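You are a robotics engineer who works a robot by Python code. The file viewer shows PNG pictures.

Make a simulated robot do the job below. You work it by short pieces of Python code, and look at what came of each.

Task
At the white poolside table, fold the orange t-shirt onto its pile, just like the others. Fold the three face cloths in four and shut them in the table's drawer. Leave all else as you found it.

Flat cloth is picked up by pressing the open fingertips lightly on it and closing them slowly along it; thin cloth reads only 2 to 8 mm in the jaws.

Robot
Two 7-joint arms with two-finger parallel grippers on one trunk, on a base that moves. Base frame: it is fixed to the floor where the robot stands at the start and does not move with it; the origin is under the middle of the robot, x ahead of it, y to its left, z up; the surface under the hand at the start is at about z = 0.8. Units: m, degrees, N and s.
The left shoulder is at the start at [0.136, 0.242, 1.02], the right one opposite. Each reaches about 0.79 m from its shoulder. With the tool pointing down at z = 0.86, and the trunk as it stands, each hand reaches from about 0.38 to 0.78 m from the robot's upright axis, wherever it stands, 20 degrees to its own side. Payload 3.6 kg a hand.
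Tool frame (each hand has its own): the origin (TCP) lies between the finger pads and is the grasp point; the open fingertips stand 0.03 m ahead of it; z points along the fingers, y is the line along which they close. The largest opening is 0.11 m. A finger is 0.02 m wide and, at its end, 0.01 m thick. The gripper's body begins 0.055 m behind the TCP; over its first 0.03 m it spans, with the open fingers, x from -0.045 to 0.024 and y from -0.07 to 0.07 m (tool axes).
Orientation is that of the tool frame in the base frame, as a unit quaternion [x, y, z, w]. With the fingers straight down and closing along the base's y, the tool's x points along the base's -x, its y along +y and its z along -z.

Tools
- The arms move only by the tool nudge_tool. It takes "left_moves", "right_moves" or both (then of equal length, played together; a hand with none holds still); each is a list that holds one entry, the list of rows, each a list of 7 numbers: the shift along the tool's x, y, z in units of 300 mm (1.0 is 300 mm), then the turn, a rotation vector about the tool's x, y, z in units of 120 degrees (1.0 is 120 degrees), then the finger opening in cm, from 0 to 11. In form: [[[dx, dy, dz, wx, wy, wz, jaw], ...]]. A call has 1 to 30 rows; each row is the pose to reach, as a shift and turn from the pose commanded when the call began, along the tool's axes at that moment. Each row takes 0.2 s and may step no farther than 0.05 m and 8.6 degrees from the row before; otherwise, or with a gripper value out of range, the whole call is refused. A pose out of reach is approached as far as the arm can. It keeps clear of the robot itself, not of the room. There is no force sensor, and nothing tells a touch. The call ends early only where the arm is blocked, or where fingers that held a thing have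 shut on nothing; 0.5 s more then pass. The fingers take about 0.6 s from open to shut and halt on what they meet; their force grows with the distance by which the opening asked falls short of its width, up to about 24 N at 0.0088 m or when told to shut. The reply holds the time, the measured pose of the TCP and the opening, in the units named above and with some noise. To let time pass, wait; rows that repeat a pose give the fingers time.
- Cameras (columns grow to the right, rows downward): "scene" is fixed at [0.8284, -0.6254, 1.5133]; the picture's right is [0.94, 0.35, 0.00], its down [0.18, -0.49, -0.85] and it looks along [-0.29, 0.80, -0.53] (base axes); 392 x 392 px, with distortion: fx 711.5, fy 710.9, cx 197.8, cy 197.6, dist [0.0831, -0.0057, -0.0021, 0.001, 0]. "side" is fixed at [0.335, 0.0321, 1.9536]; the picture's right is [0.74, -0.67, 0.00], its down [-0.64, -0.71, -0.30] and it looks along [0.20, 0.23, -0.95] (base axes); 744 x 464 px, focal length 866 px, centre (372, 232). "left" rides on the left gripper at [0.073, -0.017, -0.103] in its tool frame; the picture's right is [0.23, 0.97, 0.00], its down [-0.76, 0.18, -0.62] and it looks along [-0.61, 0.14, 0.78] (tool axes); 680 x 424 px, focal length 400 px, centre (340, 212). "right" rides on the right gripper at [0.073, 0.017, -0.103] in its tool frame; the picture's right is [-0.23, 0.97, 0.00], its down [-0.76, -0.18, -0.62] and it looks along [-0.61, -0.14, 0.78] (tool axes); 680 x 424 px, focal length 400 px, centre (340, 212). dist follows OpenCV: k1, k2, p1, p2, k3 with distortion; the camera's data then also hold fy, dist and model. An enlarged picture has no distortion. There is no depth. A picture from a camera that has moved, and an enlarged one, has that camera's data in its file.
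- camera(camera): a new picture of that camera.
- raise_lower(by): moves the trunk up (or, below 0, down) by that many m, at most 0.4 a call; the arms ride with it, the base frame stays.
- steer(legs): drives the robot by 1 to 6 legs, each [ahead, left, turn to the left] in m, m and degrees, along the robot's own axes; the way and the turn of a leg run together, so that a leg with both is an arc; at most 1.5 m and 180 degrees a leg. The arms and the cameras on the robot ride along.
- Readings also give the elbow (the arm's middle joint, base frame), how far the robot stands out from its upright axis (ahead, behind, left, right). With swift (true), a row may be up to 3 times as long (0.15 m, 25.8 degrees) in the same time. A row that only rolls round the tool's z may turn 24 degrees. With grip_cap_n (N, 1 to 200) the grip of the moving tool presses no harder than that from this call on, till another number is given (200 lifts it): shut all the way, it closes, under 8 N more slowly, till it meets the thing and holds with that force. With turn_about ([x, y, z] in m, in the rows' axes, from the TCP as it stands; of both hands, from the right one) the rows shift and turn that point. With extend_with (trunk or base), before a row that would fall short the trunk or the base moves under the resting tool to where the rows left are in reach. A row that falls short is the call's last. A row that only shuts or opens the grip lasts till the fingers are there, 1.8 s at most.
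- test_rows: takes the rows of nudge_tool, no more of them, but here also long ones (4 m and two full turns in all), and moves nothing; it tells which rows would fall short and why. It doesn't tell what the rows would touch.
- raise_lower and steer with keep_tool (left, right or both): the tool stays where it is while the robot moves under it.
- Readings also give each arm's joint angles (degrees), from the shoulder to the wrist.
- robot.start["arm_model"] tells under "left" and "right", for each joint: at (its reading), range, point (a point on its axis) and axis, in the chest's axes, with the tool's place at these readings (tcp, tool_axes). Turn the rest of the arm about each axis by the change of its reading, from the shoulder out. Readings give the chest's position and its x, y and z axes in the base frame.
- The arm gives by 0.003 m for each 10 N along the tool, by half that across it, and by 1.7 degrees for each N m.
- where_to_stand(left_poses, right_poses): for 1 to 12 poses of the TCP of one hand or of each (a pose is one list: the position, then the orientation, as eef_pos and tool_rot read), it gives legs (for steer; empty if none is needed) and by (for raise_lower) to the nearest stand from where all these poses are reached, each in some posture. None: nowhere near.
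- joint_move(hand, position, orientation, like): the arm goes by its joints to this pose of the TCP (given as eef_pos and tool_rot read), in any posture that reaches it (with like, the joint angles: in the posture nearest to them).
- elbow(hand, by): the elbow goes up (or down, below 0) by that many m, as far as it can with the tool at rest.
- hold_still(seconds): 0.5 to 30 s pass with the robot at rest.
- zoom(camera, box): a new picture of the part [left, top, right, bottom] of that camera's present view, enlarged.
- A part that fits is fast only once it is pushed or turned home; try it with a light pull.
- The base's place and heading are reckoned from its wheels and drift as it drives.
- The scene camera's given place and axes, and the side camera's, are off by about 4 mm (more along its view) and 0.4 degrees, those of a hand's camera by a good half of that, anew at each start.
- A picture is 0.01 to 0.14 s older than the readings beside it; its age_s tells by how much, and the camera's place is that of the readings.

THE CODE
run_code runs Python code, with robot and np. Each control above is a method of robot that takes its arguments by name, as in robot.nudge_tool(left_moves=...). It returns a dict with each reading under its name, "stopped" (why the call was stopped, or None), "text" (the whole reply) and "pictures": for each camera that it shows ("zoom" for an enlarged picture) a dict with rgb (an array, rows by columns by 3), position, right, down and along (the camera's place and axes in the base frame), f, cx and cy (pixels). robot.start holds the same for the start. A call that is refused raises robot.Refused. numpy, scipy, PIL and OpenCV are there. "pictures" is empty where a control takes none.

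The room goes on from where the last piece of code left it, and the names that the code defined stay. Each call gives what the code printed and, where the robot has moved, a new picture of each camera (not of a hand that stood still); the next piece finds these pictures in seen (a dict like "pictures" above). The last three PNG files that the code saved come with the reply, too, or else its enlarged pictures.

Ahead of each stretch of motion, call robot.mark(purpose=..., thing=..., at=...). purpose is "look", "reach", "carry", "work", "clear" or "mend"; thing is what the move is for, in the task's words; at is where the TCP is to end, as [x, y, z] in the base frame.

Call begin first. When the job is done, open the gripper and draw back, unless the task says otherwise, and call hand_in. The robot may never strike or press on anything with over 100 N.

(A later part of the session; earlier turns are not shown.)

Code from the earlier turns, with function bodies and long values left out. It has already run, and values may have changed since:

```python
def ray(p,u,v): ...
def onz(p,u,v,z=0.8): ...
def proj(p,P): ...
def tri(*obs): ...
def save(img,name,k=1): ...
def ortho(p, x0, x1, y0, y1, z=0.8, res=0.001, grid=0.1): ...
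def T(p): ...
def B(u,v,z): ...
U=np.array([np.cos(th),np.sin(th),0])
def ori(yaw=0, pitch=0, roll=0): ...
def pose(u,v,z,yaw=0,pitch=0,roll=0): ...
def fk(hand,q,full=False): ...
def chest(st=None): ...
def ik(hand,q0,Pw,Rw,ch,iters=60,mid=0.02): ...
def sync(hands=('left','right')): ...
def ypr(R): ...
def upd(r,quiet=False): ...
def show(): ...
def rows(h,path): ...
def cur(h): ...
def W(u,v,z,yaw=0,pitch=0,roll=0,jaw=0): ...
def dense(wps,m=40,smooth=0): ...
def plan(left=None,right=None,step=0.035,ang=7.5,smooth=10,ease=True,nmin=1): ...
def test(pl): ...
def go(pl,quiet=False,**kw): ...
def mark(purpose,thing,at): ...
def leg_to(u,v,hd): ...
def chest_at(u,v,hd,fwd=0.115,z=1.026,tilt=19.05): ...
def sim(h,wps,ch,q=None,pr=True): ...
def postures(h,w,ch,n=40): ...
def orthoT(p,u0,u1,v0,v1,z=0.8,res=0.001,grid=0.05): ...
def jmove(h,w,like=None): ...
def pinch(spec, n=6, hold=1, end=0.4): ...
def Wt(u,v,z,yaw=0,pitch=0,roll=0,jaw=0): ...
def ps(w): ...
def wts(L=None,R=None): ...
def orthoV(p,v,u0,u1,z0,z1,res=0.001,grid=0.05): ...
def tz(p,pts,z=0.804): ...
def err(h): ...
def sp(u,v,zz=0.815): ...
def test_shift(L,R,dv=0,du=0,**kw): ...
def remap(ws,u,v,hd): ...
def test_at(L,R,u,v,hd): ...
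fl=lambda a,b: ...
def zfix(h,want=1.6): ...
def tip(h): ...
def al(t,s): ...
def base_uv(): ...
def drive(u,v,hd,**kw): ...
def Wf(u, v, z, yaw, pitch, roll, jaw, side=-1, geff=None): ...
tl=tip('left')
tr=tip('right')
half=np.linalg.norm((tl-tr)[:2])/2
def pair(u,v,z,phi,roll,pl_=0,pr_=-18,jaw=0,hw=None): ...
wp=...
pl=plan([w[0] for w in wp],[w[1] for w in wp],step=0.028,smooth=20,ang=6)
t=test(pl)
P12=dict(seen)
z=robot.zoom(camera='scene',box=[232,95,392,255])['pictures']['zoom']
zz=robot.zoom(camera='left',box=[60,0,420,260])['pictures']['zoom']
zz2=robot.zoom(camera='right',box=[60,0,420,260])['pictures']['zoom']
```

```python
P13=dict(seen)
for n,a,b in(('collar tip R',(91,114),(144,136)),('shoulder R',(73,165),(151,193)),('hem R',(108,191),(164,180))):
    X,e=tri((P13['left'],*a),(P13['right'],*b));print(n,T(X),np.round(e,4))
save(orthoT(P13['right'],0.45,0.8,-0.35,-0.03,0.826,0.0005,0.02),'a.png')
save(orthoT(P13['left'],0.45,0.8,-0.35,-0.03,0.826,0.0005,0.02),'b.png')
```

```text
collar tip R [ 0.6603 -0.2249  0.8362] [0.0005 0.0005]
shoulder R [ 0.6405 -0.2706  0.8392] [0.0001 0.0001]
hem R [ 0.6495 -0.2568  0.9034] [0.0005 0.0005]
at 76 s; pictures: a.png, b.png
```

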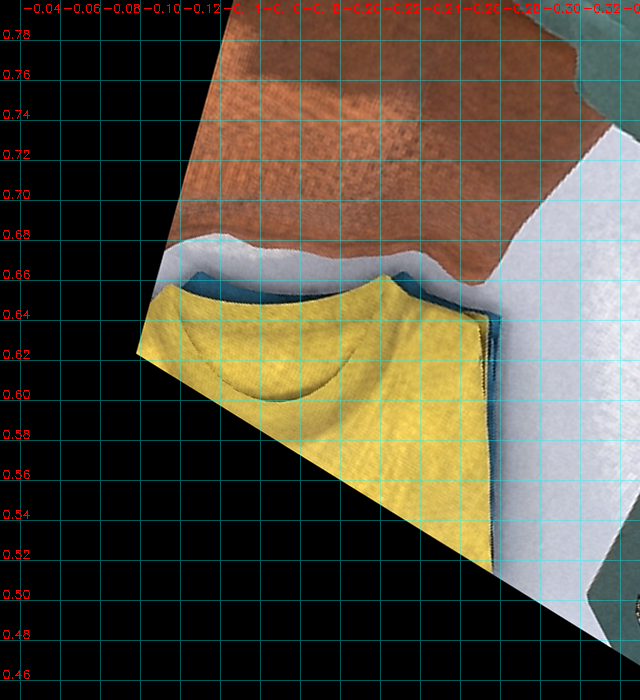

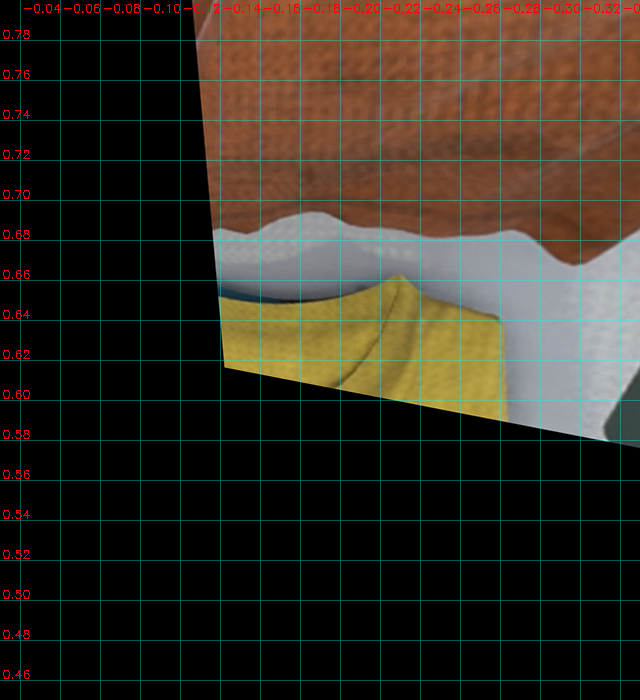

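```python
wp=[pair(0.674,-0.171,1.062,93,-40,0,-16),pair(0.654,-0.170,1.031,93,-40,0,-16),pair(0.615,-0.172,1.008,93,-39,0,-15),pair(0.55,-0.175,0.955,93,-38,0,-14)]
pl=plan([w[0] for w in wp],[w[1] for w in wp],step=0.02,smooth=12)
t=test(pl)
if 'short' not in t['text']: r=go(pl)
```

```text
n 12 every row is in reach
left uvz [ 0.5275 -0.1047  0.9785] ypr [-87.1   0.  -38.1] gap 0.0072 err [-0.3 -0.1 -0.1] q [119.7, 25.8, -81.7, 110.7, 105.9, -119.3, 35.5]
right uvz [ 0.5352 -0.2528  0.9782] ypr [-86.9 -14.2 -38.3] gap 0.0068 err [-0.4  0.3 -0.7] q [127.8, 34.0, -92.4, 113.1, -132.5, 84.3, -28.6]
base uv [-0.0607 -0.1782] hd -0.5 chest [ 0.0582 -0.1762  1.0267] t 79.2
at 79 s; pictures: scene, right, left, side
```

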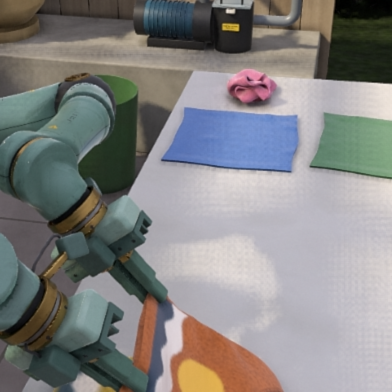

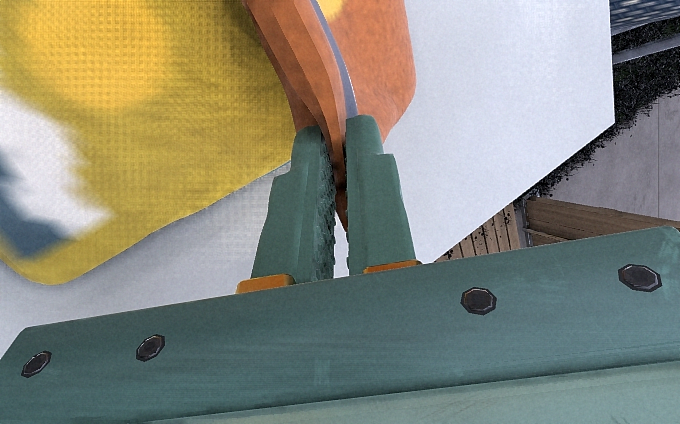

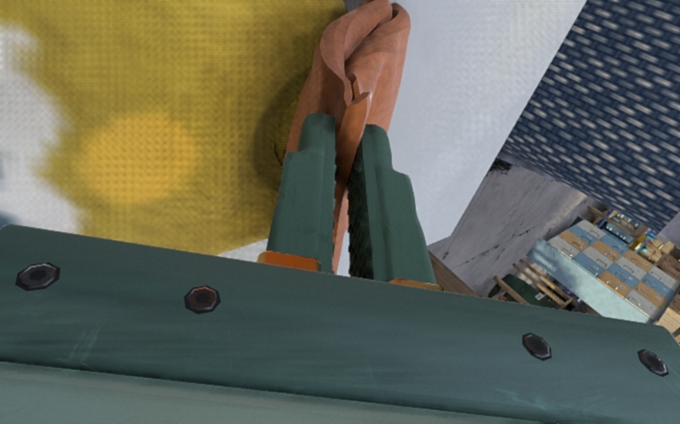

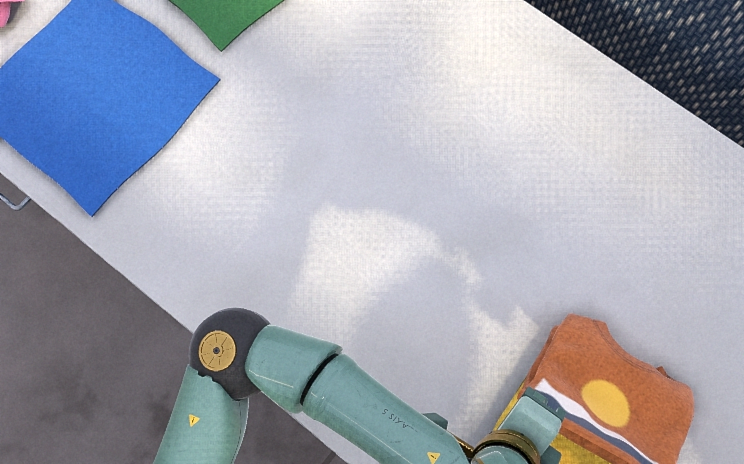

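```python
z=robot.zoom(camera='side',box=[480,295,744,464])['pictures']['zoom']
save(orthoT(z,0.45,0.78,-0.32,-0.03,0.83,0.0004,0.02),'a.png')
z2=robot.zoom(camera='left',box=[230,0,490,162])['pictures']['zoom'];save(z2['rgb'],'b.png')
```

```text
at 79 s; pictures: a.png, b.png
```

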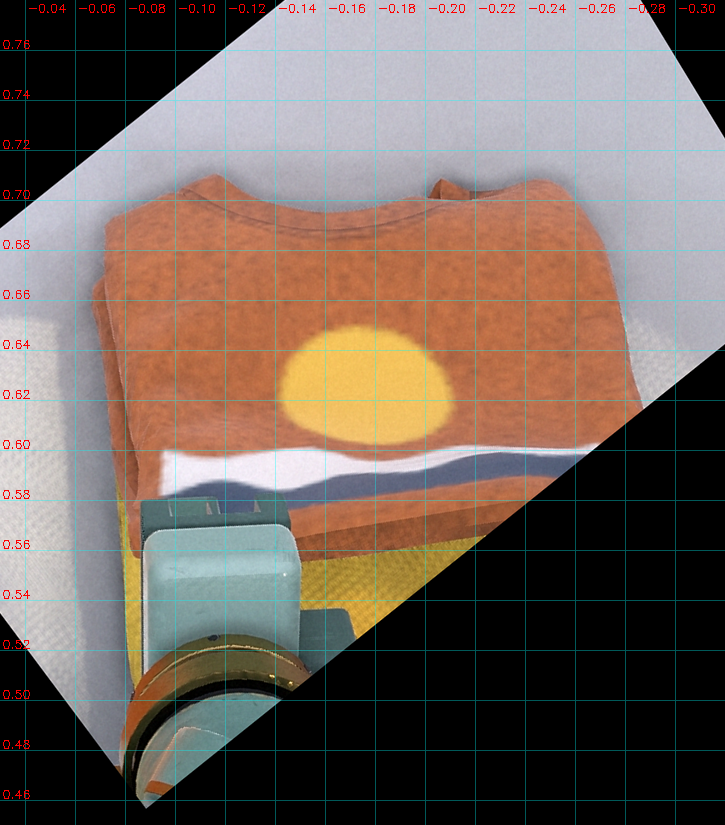

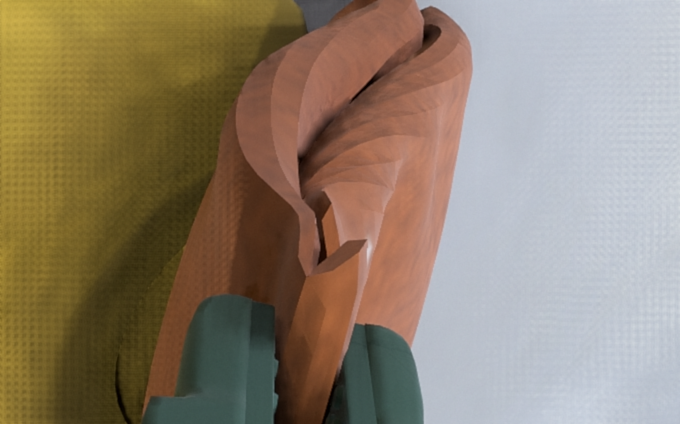

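```python
wp=[pair(0.487,-0.179,0.905,93,-37,0,-12),pair(0.432,-0.182,0.868,93,-36,0,-10)]
pl=plan([w[0] for w in wp],[w[1] for w in wp],step=0.02,smooth=12)
t=test(pl)
if 'short' not in t['text']:
    r=go(pl)
    z=robot.zoom(camera='side',box=[480,295,744,464])['pictures']['zoom']
    save(orthoT(z,0.42,0.75,-0.32,-0.03,0.84,0.0004,0.02),'a.png')
```

```text
n 9 every row is in reach
left uvz [ 0.4102 -0.1113  0.892 ] ypr [-87.2   0.3 -36.3] gap 0.0076 err [-0.4  0.2 -0.3] q [120.1, 23.9, -94.2, 135.0, 105.6, -121.0, 65.1]
right uvz [ 0.418  -0.258   0.8925] ypr [-87.1 -10.3 -36.1] gap 0.0068 err [-0.4  0.5 -0.4] q [124.8, 34.8, -99.8, 138.8, -148.3, 94.4, -9.1]
base uv [-0.0607 -0.1782] hd -0.5 chest [ 0.058  -0.1761  1.0272] t 81.7
at 82 s; pictures: scene, right, left, side, a.png
```

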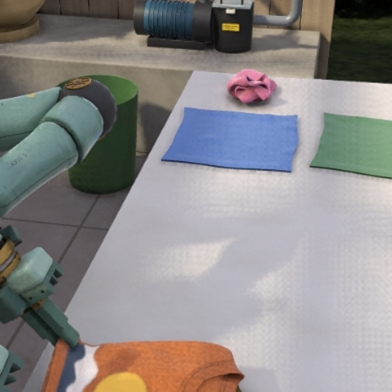

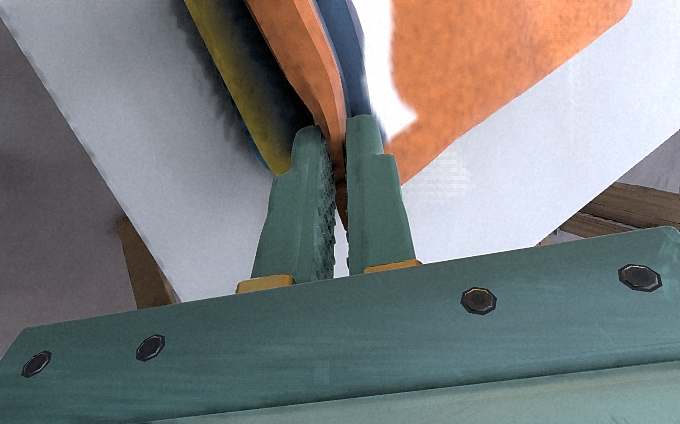

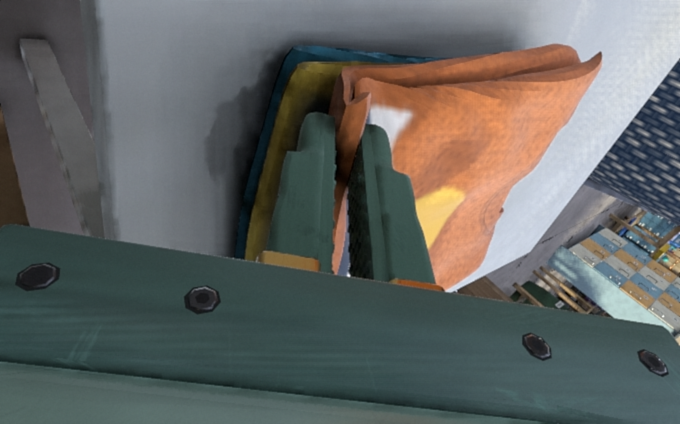

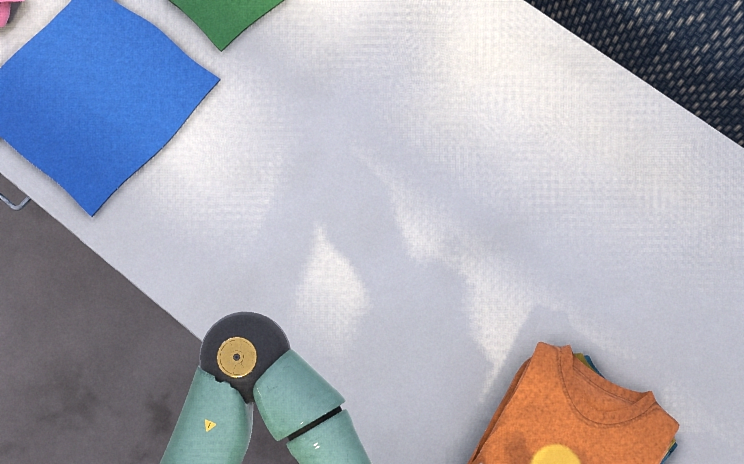

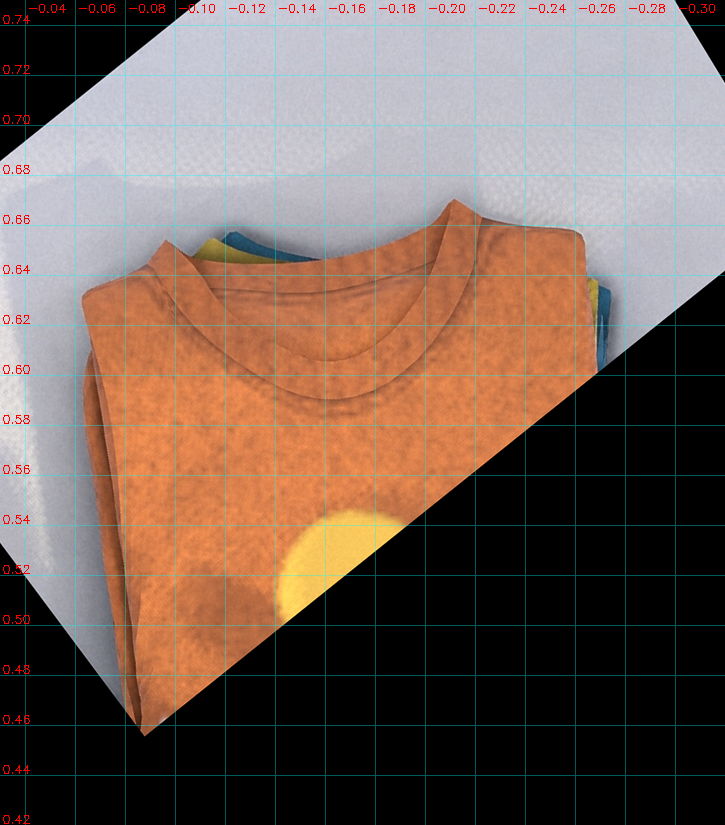

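```python
L=[Wt(0.428,-0.112,0.854,-89,0,-35)];R_=[Wt(0.426,-0.2545,0.855,-89,-10,-34)]
pl=plan(L,R_,step=0.008)
t=test(pl)
if 'short' not in t['text']:
    r=go(pl,True)
    L=[Wt(0.424,-0.112,0.858,-89,0,-33,5.5),Wt(0.418,-0.11,0.885,-89,0,-24,6),Wt(0.42,-0.08,0.95,-89,0,-8,6)]
    R_=[Wt(0.423,-0.2545,0.859,-89,-10,-32,5.5),Wt(0.418,-0.256,0.886,-89,-10,-23,6),Wt(0.42,-0.29,0.95,-89,-5,-8,6)]
    pl=plan(L,R_,step=0.025,smooth=8)
    t=test(pl)
    if 'short' not in t['text']:
        mark('clear','orange t-shirt',L[-1][0]);r=go(pl)
```

```text
n 4 every row is in reach
n 7 every row is in reach
left uvz [ 0.4152 -0.0797  0.9803] ypr [-89.1   0.3  -8.2] gap 0.0605 err [-0.7  0.4  0.6] q [128.2, 31.8, -83.0, 115.2, 145.2, -120.4, 37.6]
right uvz [ 0.4152 -0.2931  0.9797] ypr [-89.1  -5.1  -8.2] gap 0.0608 err [-0.7 -0.4  0.1] q [134.1, 37.5, -90.1, 117.2, -106.1, 106.4, -44.3]
base uv [-0.0607 -0.1782] hd -0.5 chest [ 0.0581 -0.176   1.0275] t 85.4
at 85 s; pictures: scene, right, left, side
```

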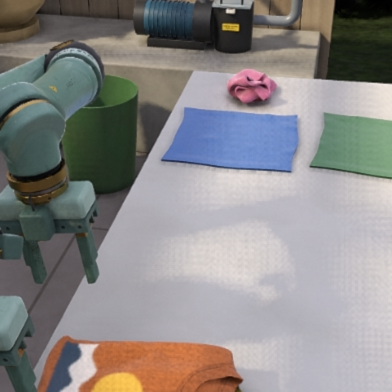

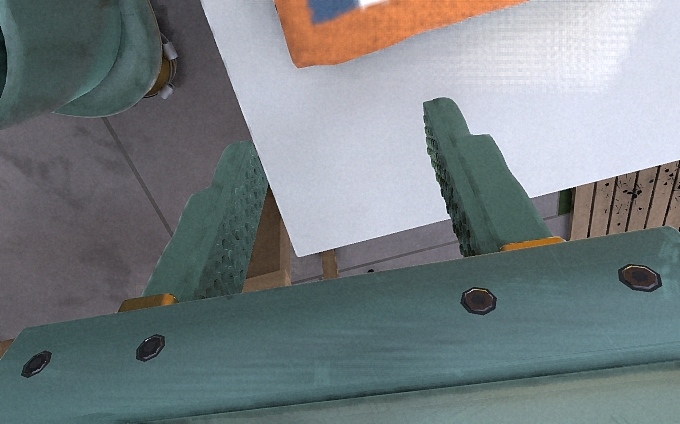

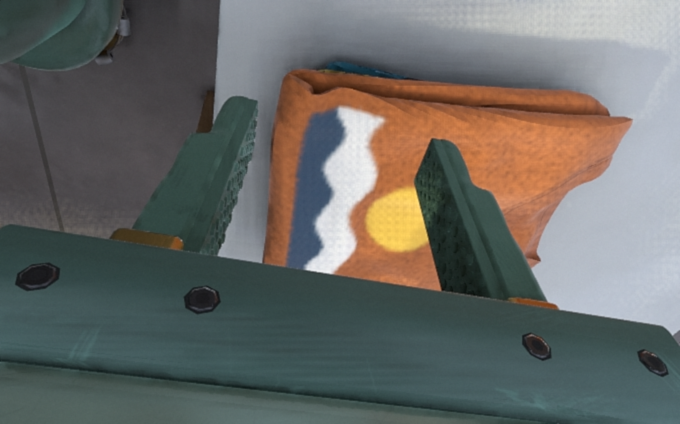

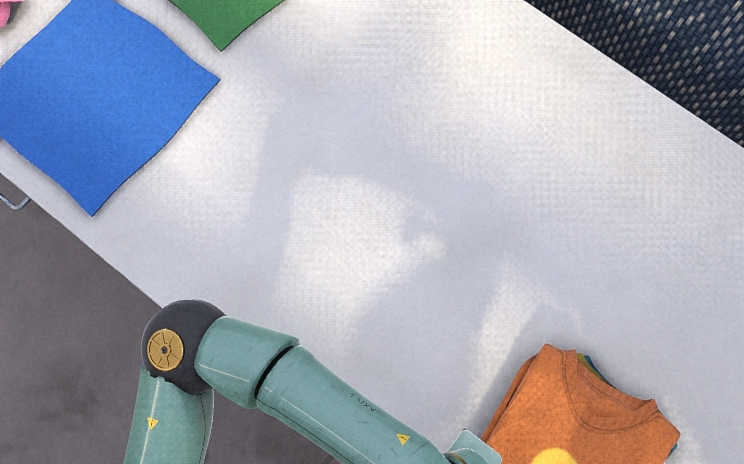

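```python
P14=dict(seen)
z=robot.zoom(camera='side',box=[480,295,744,464])['pictures']['zoom']
a=orthoT(z,0.38,0.72,-0.32,-0.03,0.845,0.0006,0.02);b=orthoT(P14['left'],0.38,0.72,-0.32,-0.03,0.845,0.0006,0.02);c=orthoT(P14['right'],0.38,0.72,-0.32,-0.03,0.845,0.0006,0.02)
save(np.hstack([a,b,c]),'a.png')
zs=robot.zoom(camera='scene',box=[150,0,392,242])['pictures']['zoom']
save(orthoT(zs,0.33,0.9,0.45,1.1,0.803,0.0008,0.05),'b.png')
zs2=robot.zoom(camera='side',box=[0,0,360,225])['pictures']['zoom']
save(orthoT(zs2,0.33,0.9,0.45,1.1,0.803,0.0008,0.05),'c.png')
```

```text
at 85 s; pictures: a.png, b.png, c.png
```

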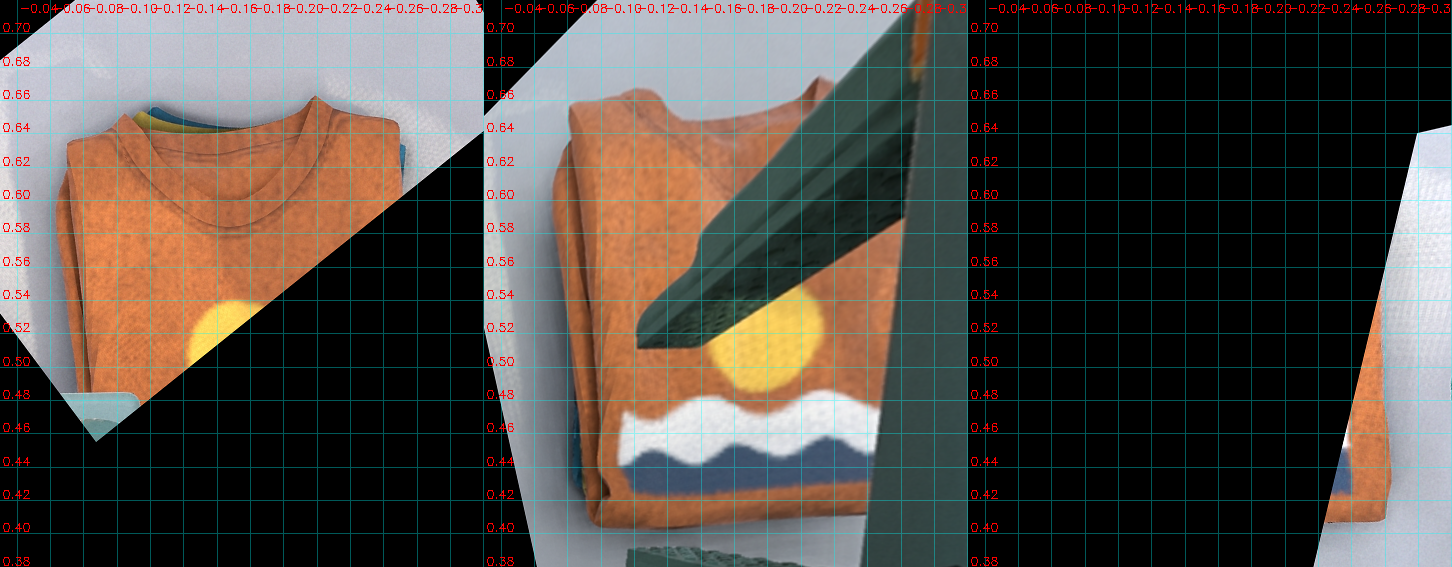

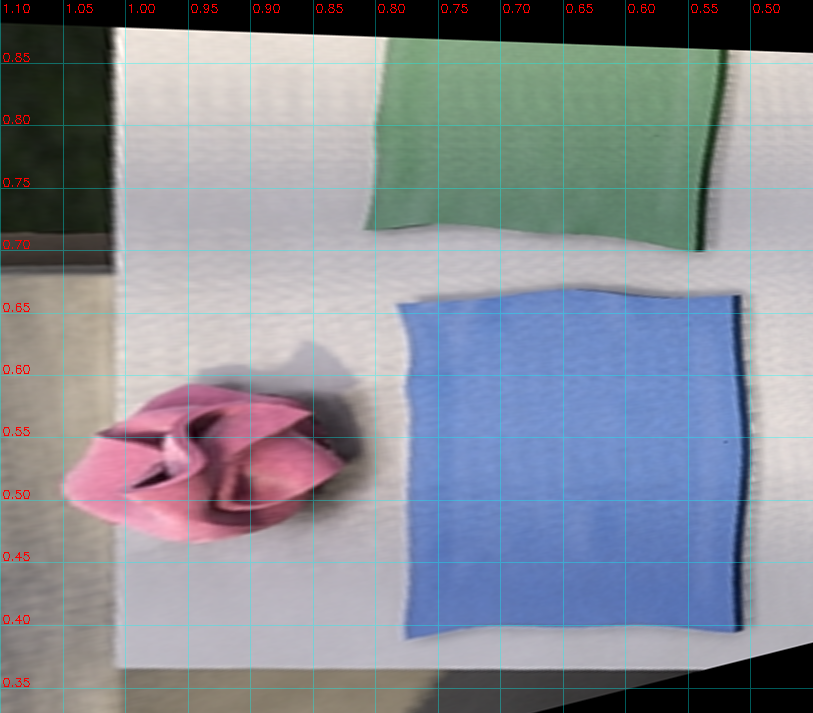

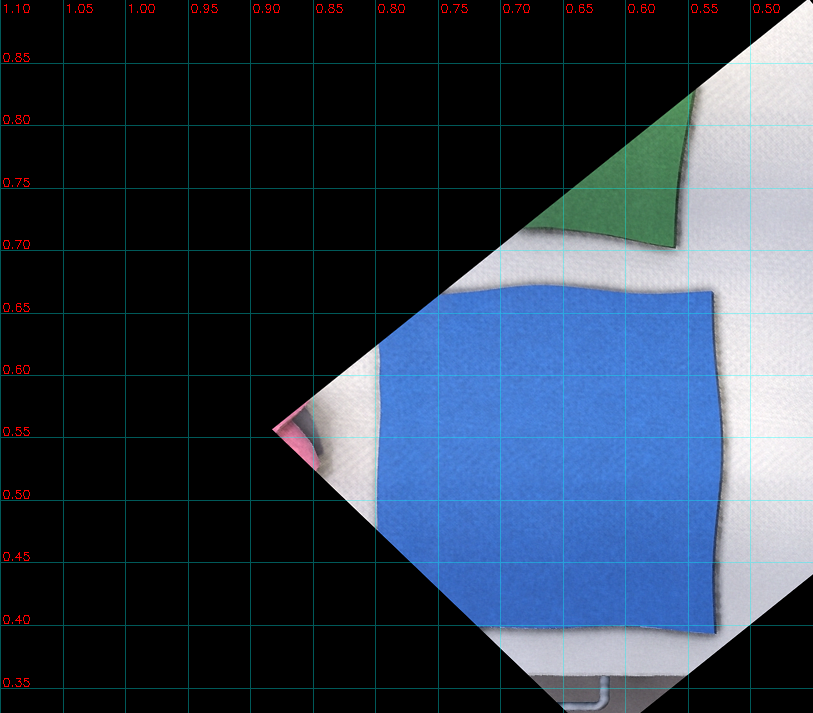

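```python
print('bin foot',T(onz(P14['scene'],100,193,0.0)),T(onz(P14['scene'],134,183,0.0)),T(onz(P14['scene'],70,183,0.0)))
L=[Wt(0.638,0.78,0.84,-90),Wt(0.638,0.78,0.804,-90),Wt(0.53,0.78,0.89,-90,0,-10),Wt(0.43,0.78,0.82,-90,0,-25)]
R_=[Wt(0.644,0.553,0.84,-90),Wt(0.644,0.553,0.804,-90),Wt(0.53,0.553,0.89,-90,0,-10),Wt(0.43,0.553,0.82,-90,0,-25)]
for st in((-0.04,0.665,0),(-0.055,0.665,0)): test_at(L,R_,*st)
```

```text
bin foot [-0.1455  1.6148  0.    ] [-0.0305  1.7191  0.    ] [-0.2925  1.6683  0.    ]
(-0.04, 0.665, 0) every row is in reach
(-0.055, 0.665, 0) every row is in reach
at 85 s; pictures: scene, side
```

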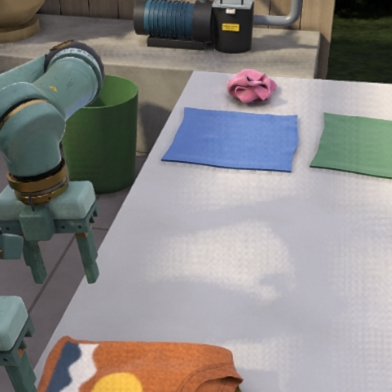

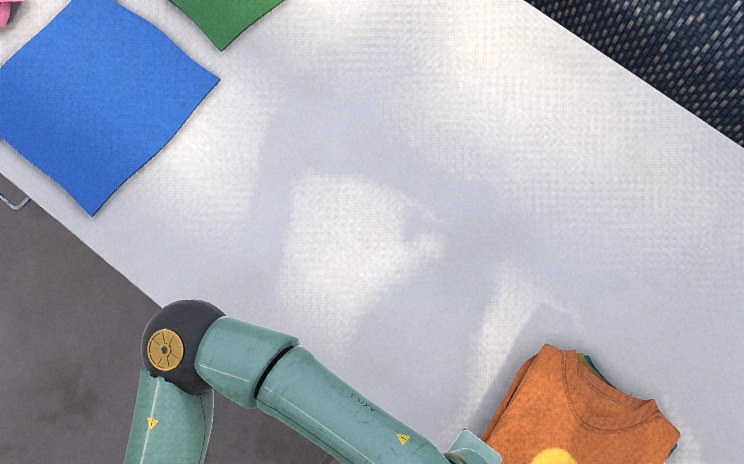

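```python
mark('reach','blue face cloth',B(0.638,0.78,0.834))
r=drive(-0.045,0.668,0)
```

```text
left uvz [0.4277 0.7666 0.9795] ypr [-88.4   0.2  -8.2] gap 0.0605 err [0. 0. 0.] q [128.1, 31.8, -83.0, 115.2, 145.1, -120.4, 37.7]
right uvz [0.4303 0.5543 0.9797] ypr [-88.4  -5.1  -8.3] gap 0.0608 err [0. 0. 0.] q [134.1, 37.3, -90.1, 117.1, -106.2, 106.3, -44.3]
base uv [-0.0486  0.666 ] hd 0.0 chest [0.0714 0.666  1.0275] t 90.0
at 90 s; pictures: scene, right, left, side
```

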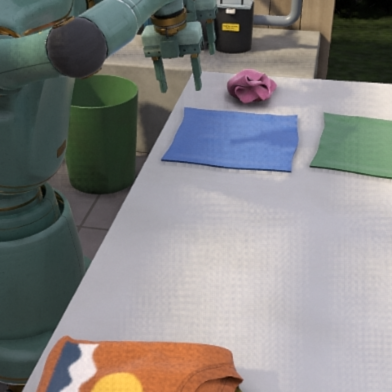

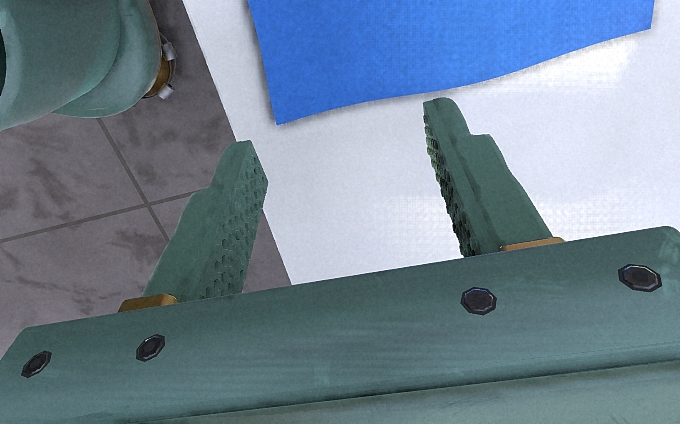

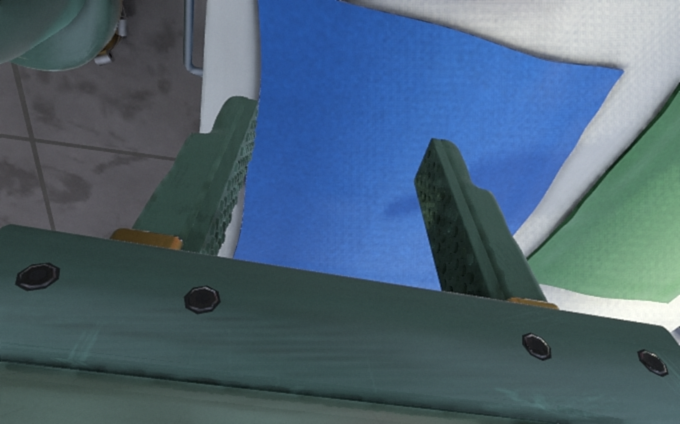

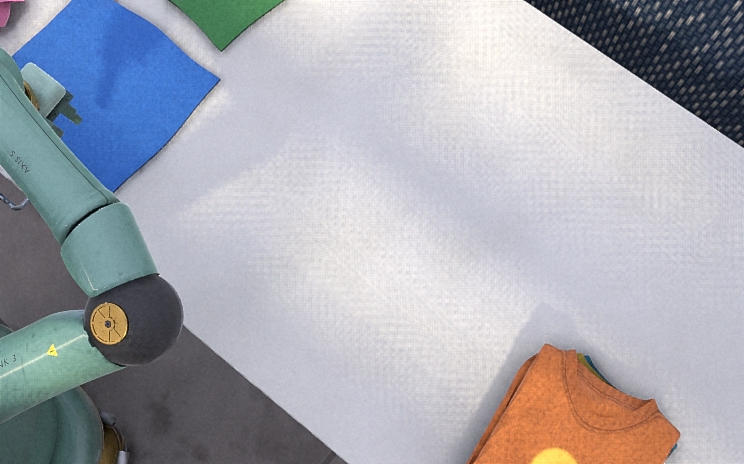

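```python
P15=dict(seen)
print('L');tz(P15['left'],[(623,70),(597,115),(513,234),(560,62),(260,20),(236,258),(525,262),(668,301)],0.804)
print('R');tz(P15['right'],[(276,125),(651,29),(248,0),(654,0)],0.804)
print('table edge',T(onz(P15['left'],204,5,0.801)),T(onz(P15['right'],183,0,0.801)),T(onz(P15['right'],290,283,0.801)))
```

```text
L
(623, 70) [0.6759 0.791  0.804 ]
(597, 115) [0.6811 0.7532 0.804 ]
(513, 234) [0.6818 0.6157 0.804 ]
(560, 62) [0.6196 0.7852 0.804 ]
(260, 20) [0.4003 0.7652 0.804 ]
(236, 258) [0.4067 0.5477 0.804 ]
(525, 262) [0.7215 0.5773 0.804 ]
(668, 301) [0.9905 0.5282 0.804 ]
R
(276, 125) [0.3976 0.5233 0.804 ]
(651, 29) [0.6766 0.524  0.804 ]
(248, 0) [0.4046 0.6046 0.804 ]
(654, 0) [0.6747 0.5434 0.804 ]
table edge [0.3663 0.7654 0.801 ] [0.3658 0.6131 0.801 ] [0.3646 0.372  0.801 ]
at 90 s; pictures: none, as the robot has not moved
```

```python
L=[Wt(0.62,0.77,0.87,-90,0,0,3.5),Wt(0.649,0.770,0.83,-90,0,0,3.2)];R_=[Wt(0.62,0.546,0.87,-90,0,0,3.5),Wt(0.650,0.546,0.83,-90,0,0,3.2)]
pl=plan(L,R_,smooth=20)
mark('reach','blue face cloth',L[-1][0]);r=go(pl)
```

```text
left uvz [0.6489 0.7706 0.8596] ypr [-89.9  -0.1   0.1] gap 0.0328 err [-0.1  0.6 -0.4] q [107.2, 7.1, -77.5, 45.0, 121.2, -120.6, -11.7]
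right uvz [0.65   0.5461 0.86  ] ypr [-90.   -0.1   0.1] gap 0.0328 err [0.  0.1 0. ] q [118.0, 9.8, -105.5, 47.2, -106.4, 103.9, -86.8]
base uv [-0.0487  0.666 ] hd 0.0 chest [0.0713 0.6665 1.0274] t 92.5
at 92 s; pictures: scene, right, left, side
```

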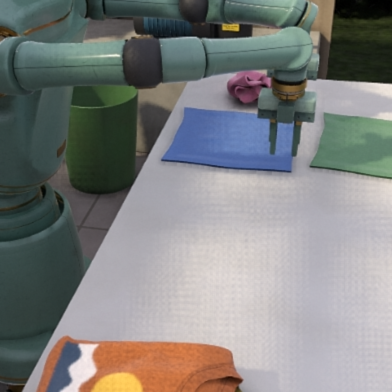

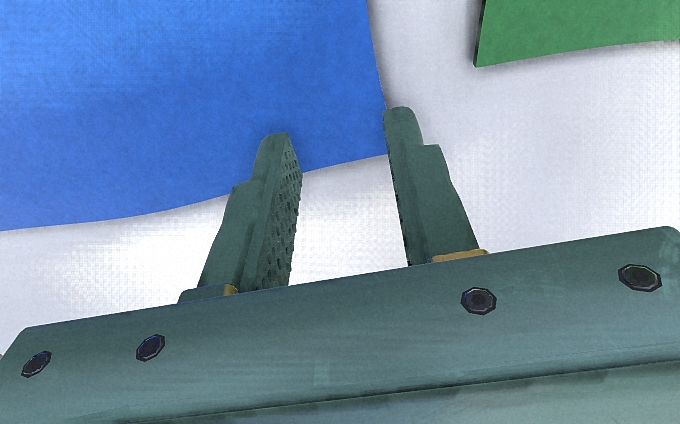

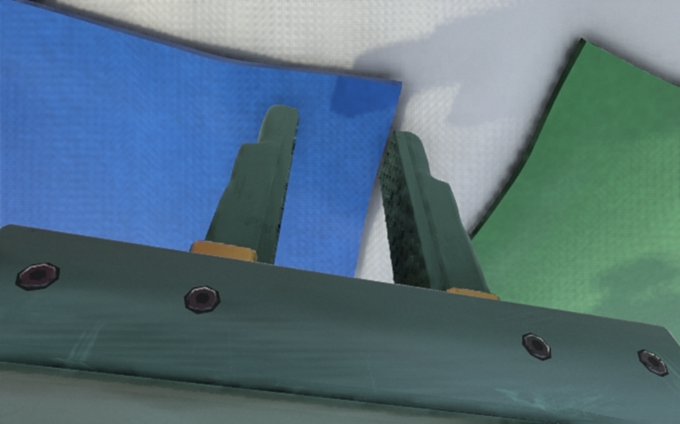

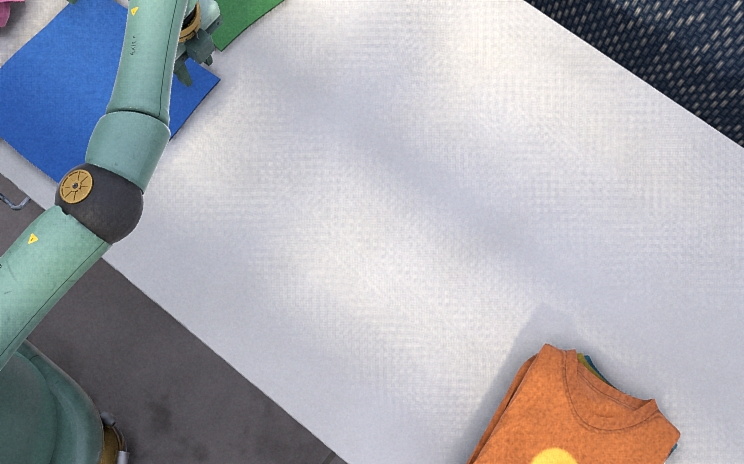

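```python
P16=dict(seen)
print(T(tri((P16['left'],401,83),(P15['left'],623,70))[0]))
print('L');tz(P16['left'],[(401,83),(392,128),(355,276),(586,39),(471,238)],0.806)
print('R');tz(P16['right'],[(366,0),(383,108),(386,153),(304,172),(477,67),(680,40)],0.806)
```

```text
[0.6674 0.7927 0.8122]
L
(401, 83) [0.6688 0.7909 0.806 ]
(392, 128) [0.6713 0.7714 0.806 ]
(355, 276) [0.6792 0.6783 0.806 ]
(586, 39) [0.7303 0.8225 0.806 ]
(471, 238) [0.7312 0.7206 0.806 ]
R
(366, 0) [0.6696 0.5883 0.806 ]
(383, 108) [0.6689 0.5472 0.806 ]
(386, 153) [0.6668 0.5258 0.806 ]
(304, 172) [0.6282 0.5244 0.806 ]
(477, 67) [0.7072 0.5556 0.806 ]
(680, 40) [0.7808 0.5488 0.806 ]
at 92 s; pictures: none, as the robot has not moved
```

```python
wl=Wt(0.649,0.772,0.8025,-90,0,0,3.2);wr=Wt(0.647,0.545,0.8025,-90,0,0,3.2)
r=go(plan([wl],[wr],step=0.012))
if min(err('left'),err('right'))>0.7:
    mark('work','blue face cloth',wl[0]-0.013*U)
    r=go(pinch({'left':(-U,zfix('left')),'right':(-U,zfix('right'))},n=5,hold=0,end=0.5))
```

```text
left uvz [0.6485 0.7722 0.8357] ypr [-89.9  -0.   -0. ] gap 0.0299 err [-0.5  0.2  3.2] q [104.6, 7.5, -77.4, 45.3, 118.0, -117.6, -13.7]
right uvz [0.6465 0.5448 0.8338] ypr [-90.1  -0.2   0.1] gap 0.0299 err [-0.5 -0.2  1.3] q [115.3, 10.8, -105.2, 49.3, -106.9, 100.7, -84.1]
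base uv [-0.0487  0.666 ] hd 0.0 chest [0.0703 0.6663 1.0275] t 93.8
left uvz [0.6358 0.7721 0.8366] ypr [-90.    0.3  -0.2] gap 0.0065 err [0.3 0.1 2.5] q [104.2, 11.0, -77.9, 53.3, 119.3, -118.0, -9.0]
right uvz [0.6333 0.5457 0.834 ] ypr [-89.9  -0.1  -0.2] gap 0.0086 err [-0.2  0.7  1.8] q [116.1, 14.0, -104.7, 56.9, -107.6, 99.5, -79.4]
base uv [-0.0487  0.666 ] hd 0.0 chest [0.0708 0.6664 1.0273] t 100.1
at 100 s; pictures: scene, right, left, side
```

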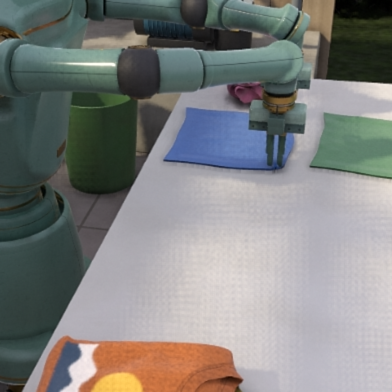

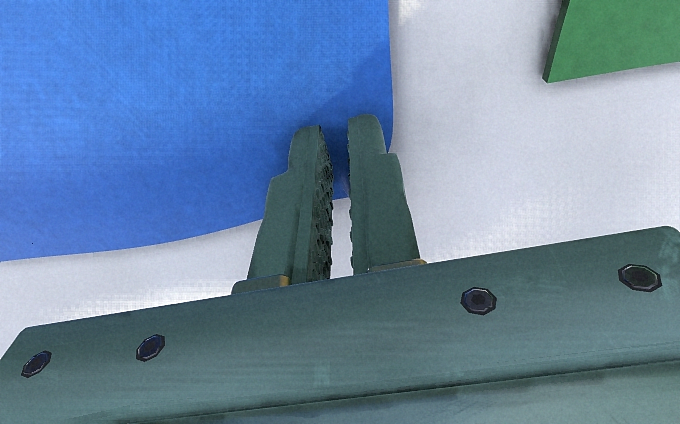

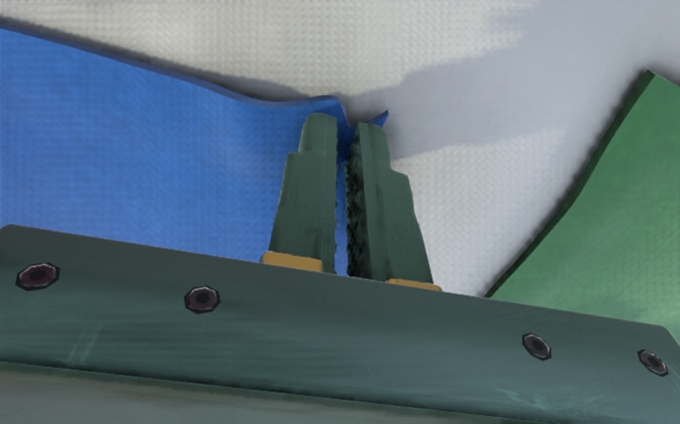

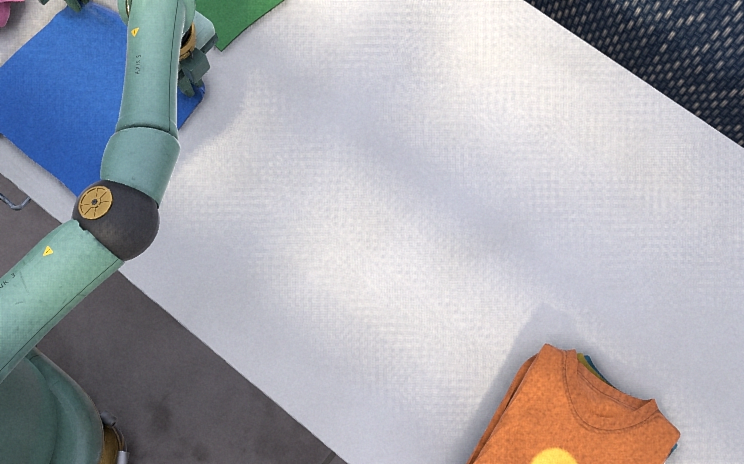

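```python
def arc(u0,u1,v0,v1,yaw,roll_end,zend=0.82,hk=0.85,pitch=0,z0=0.805):
    d=np.hypot(u1-u0,v1-v0)/2;out=[]
    for f,hh,rr in((0.2,0.55,0.0),(0.5,1.0,0.35),(0.8,0.65,0.75),(1.0,None,1.0)):
        out.append(Wt(u0+(u1-u0)*f,v0+(v1-v0)*f,zend if hh is None else z0+hk*d*hh,yaw,pitch,roll_end*rr))
    return out
L=arc(0.635,0.441,0.772,0.772,-90,-26);R_=arc(0.633,0.442,0.545,0.545,-90,-26)
pl=plan(L,R_,step=0.025,smooth=20)
t=test(pl)
if 'short' not in t['text']:
    mark('work','blue face cloth',L[-1][0]);r=go(pl)
```

```text
n 12 every row is in reach
left uvz [0.4308 0.7724 0.851 ] ypr [-90.    0.1 -25.4] gap 0.0025 err [3.  0.4 4. ] q [107.6, 34.6, -88.4, 133.1, 103.4, -116.4, 46.0]
right uvz [0.4321 0.5457 0.8507] ypr [-89.9   0.2 -25.4] gap 0.0004 err [3.3 0.7 3.7] q [124.6, 36.2, -105.9, 134.4, -140.3, 96.6, -18.3]
base uv [-0.0486  0.666 ] hd 0.0 chest [0.0708 0.6667 1.0279] t 102.7
STOPPED: stopped in row 12 (right hand): the held thing left the tool; the commanded pose is now the measured one
time_s: 102.7
left_eef_pos: [0.2989, 0.8324, 0.851]
left_tool_rot: [0.631, 0.744, 0.167, 0.143]
left_finger_gap: 0.0025
left_joint angles: [107.6, 34.6, -88.4, 133.1, 103.4, -116.4, 46.0]
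left_elbow: [0.1841, 1.106, 1.0171]
right_eef_pos: [0.3372, 0.609, 0.8507]
right_tool_rot: [0.63, 0.745, 0.167, 0.143]
right_finger_gap: 0.0004
right_joint angles: [124.6, 36.2, -105.9, 134.4, -140.3, 96.6, -18.3]
right_elbow: [0.3021, 0.3171, 1.087]
left joints allow a turn about the tool's z of: [230.0, -130.0]
right joints allow a turn about the tool's z of: [210.0, -190.0]
trunk travel left (down, up): [-0.141, 0.622]
robot x, y, heading: [-0.1567, 0.6491, 9.4]
stands out: [0.51, 0.3, 0.45, 0.47]
chest position: [-0.039, 0.6693, 1.0279]
chest axes: [[0.933, 0.1559, -0.3243], [-0.1648, 0.9863, -0.0002], [0.3198, 0.0536, 0.946]]
stopped in row 12 (right hand): the held thing left the tool; the commanded pose is now the measured one
at 103 s; pictures: scene, right, left, side
```

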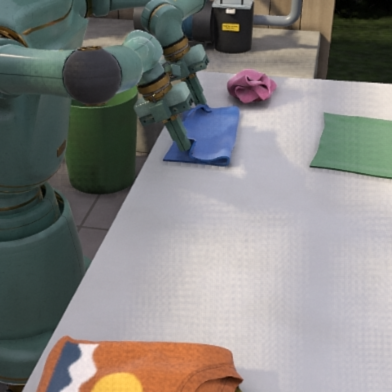

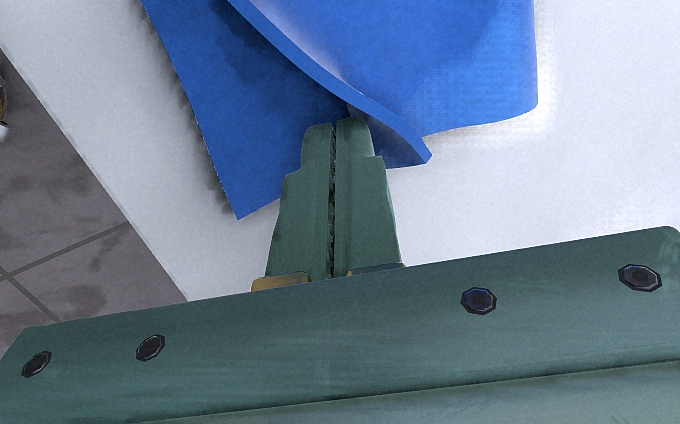

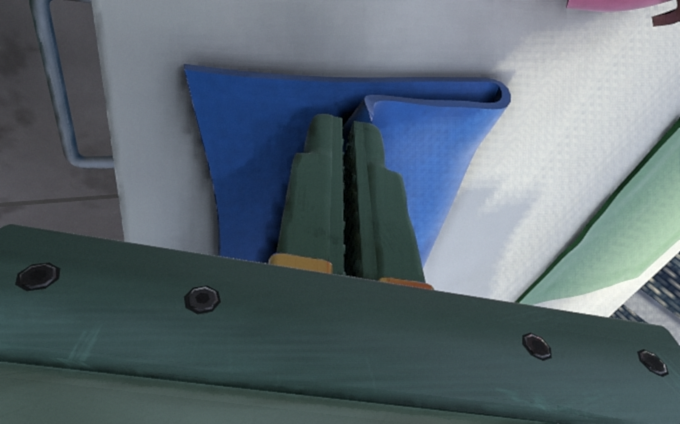

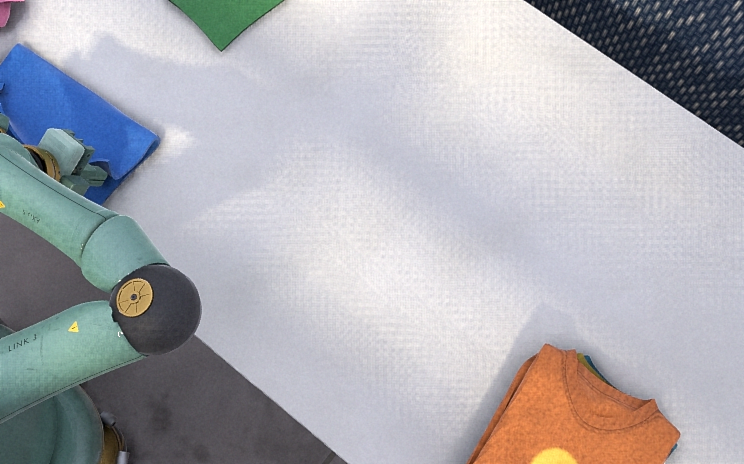

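```python
P17=dict(seen)
z=robot.zoom(camera='scene',box=[150,75,260,185])['pictures']['zoom'];save(z['rgb'],'a.png',2)
z=robot.zoom(camera='left',box=[280,50,520,200])['pictures']['zoom'];save(z['rgb'],'b.png')
z=robot.zoom(camera='right',box=[220,0,560,212])['pictures']['zoom'];save(z['rgb'],'c.png')
tz(P17['left'],[(185,66)],0.806);tz(P17['left'],[(510,94)],0.812);tz(P17['right'],[(238,218)],0.806);tz(P17['right'],[(537,104)],0.812)
```

```text
(185, 66) [0.3916 0.7919 0.806 ]
(510, 94) [0.536  0.7903 0.812 ]
(238, 218) [0.4002 0.525  0.806 ]
(537, 104) [0.555  0.5162 0.812 ]
at 103 s; pictures: a.png, b.png, c.png
```

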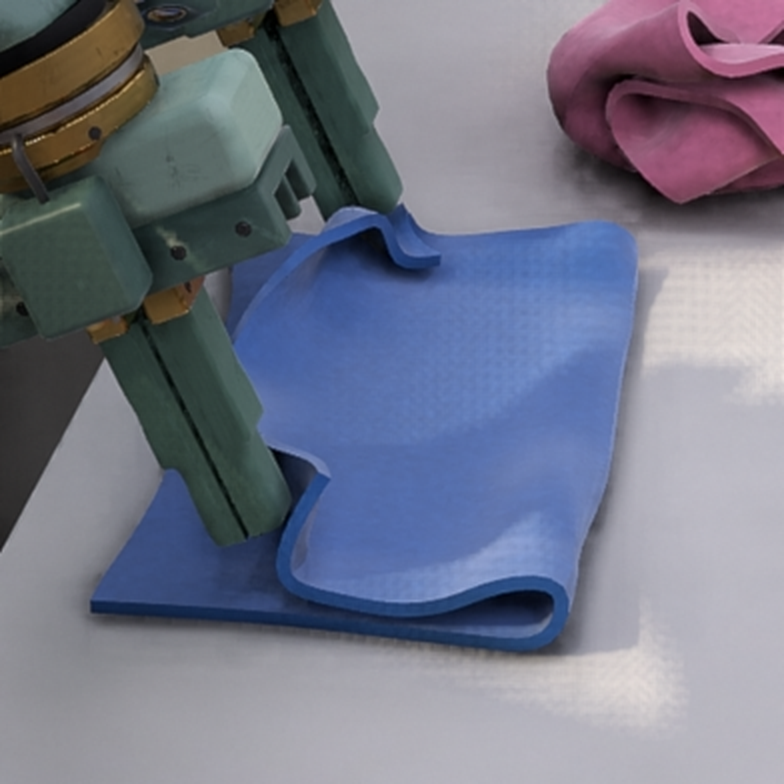

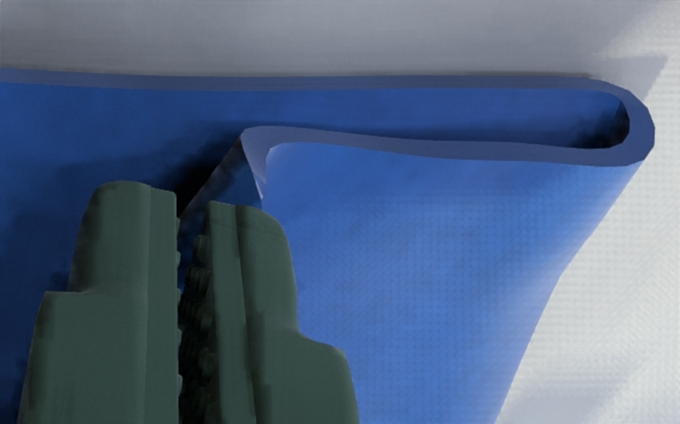

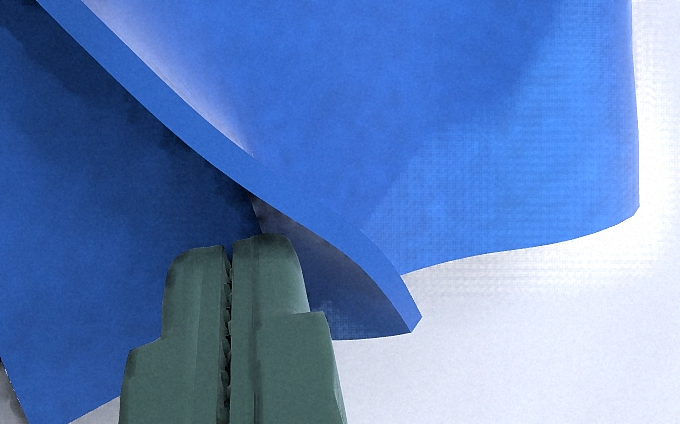

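```python
print(tip('left'),tip('right'))
L=[Wt(0.432,0.772,0.832,-90,0,-24,0),Wt(0.420,0.772,0.822,-90,0,-22,0)]
R_=[Wt(0.425,0.545,0.83,-90,0,-20,0),Wt(0.395,0.545,0.84,-90,0,-10,0)]
pl=plan(L,R_,step=0.015,smooth=15)
L2=[Wt(0.409,0.772,0.828,-90,0,-17,3),Wt(0.385,0.772,0.835,-90,0,-6,3),Wt(0.385,0.775,0.885,-90,0,0,3)]
R2=[Wt(0.39,0.543,0.86,-93,0,-5,1.5),Wt(0.39,0.54,0.875,-100,0,0,3),Wt(0.40,0.535,0.885,-108,0,0,3.5)]
t=test(plan(L+L2,R_+R2))
if 'short' not in t['text']:
    mark('mend','blue face cloth',L[-1][0]);r=go(pl)
    mark('clear','blue face cloth',L2[-1][0]);r=go(plan(L2,R2,step=0.02))
```

```text
[0.4437 0.7723 0.8239] [0.445  0.5457 0.8236]
n 7 every row is in reach
left uvz [0.4087 0.7715 0.8497] ypr [-89.9   0.1 -22.2] gap 0.0025 err [-0.1 -0.5 -0.1] q [109.2, 34.2, -89.3, 135.3, 107.6, -115.9, 48.8]
right uvz [0.39   0.5455 0.8698] ypr [-89.9  -0.2 -10. ] gap 0.0004 err [0.2 0.5 0.3] q [125.0, 37.7, -98.8, 132.8, -120.6, 99.6, -25.8]
base uv [-0.0487  0.666 ] hd 0.0 chest [0.0707 0.6667 1.0279] t 104.3
left uvz [0.3853 0.7745 0.9152] ypr [-90.2   0.1   0.1] gap 0.0295 err [ 0.3 -0.5  0.2] q [120.5, 34.5, -85.4, 123.6, 142.4, -115.1, 37.9]
right uvz [0.4005 0.5344 0.9147] ypr [-107.8    0.     0.2] gap 0.0342 err [ 0.5 -0.6 -0.3] q [127.5, 39.0, -94.1, 122.6, -107.9, 107.6, -23.5]
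base uv [-0.0487  0.666 ] hd 0.0 chest [0.0708 0.6665 1.0279] t 105.8
at 106 s; pictures: scene, right, left, side
```

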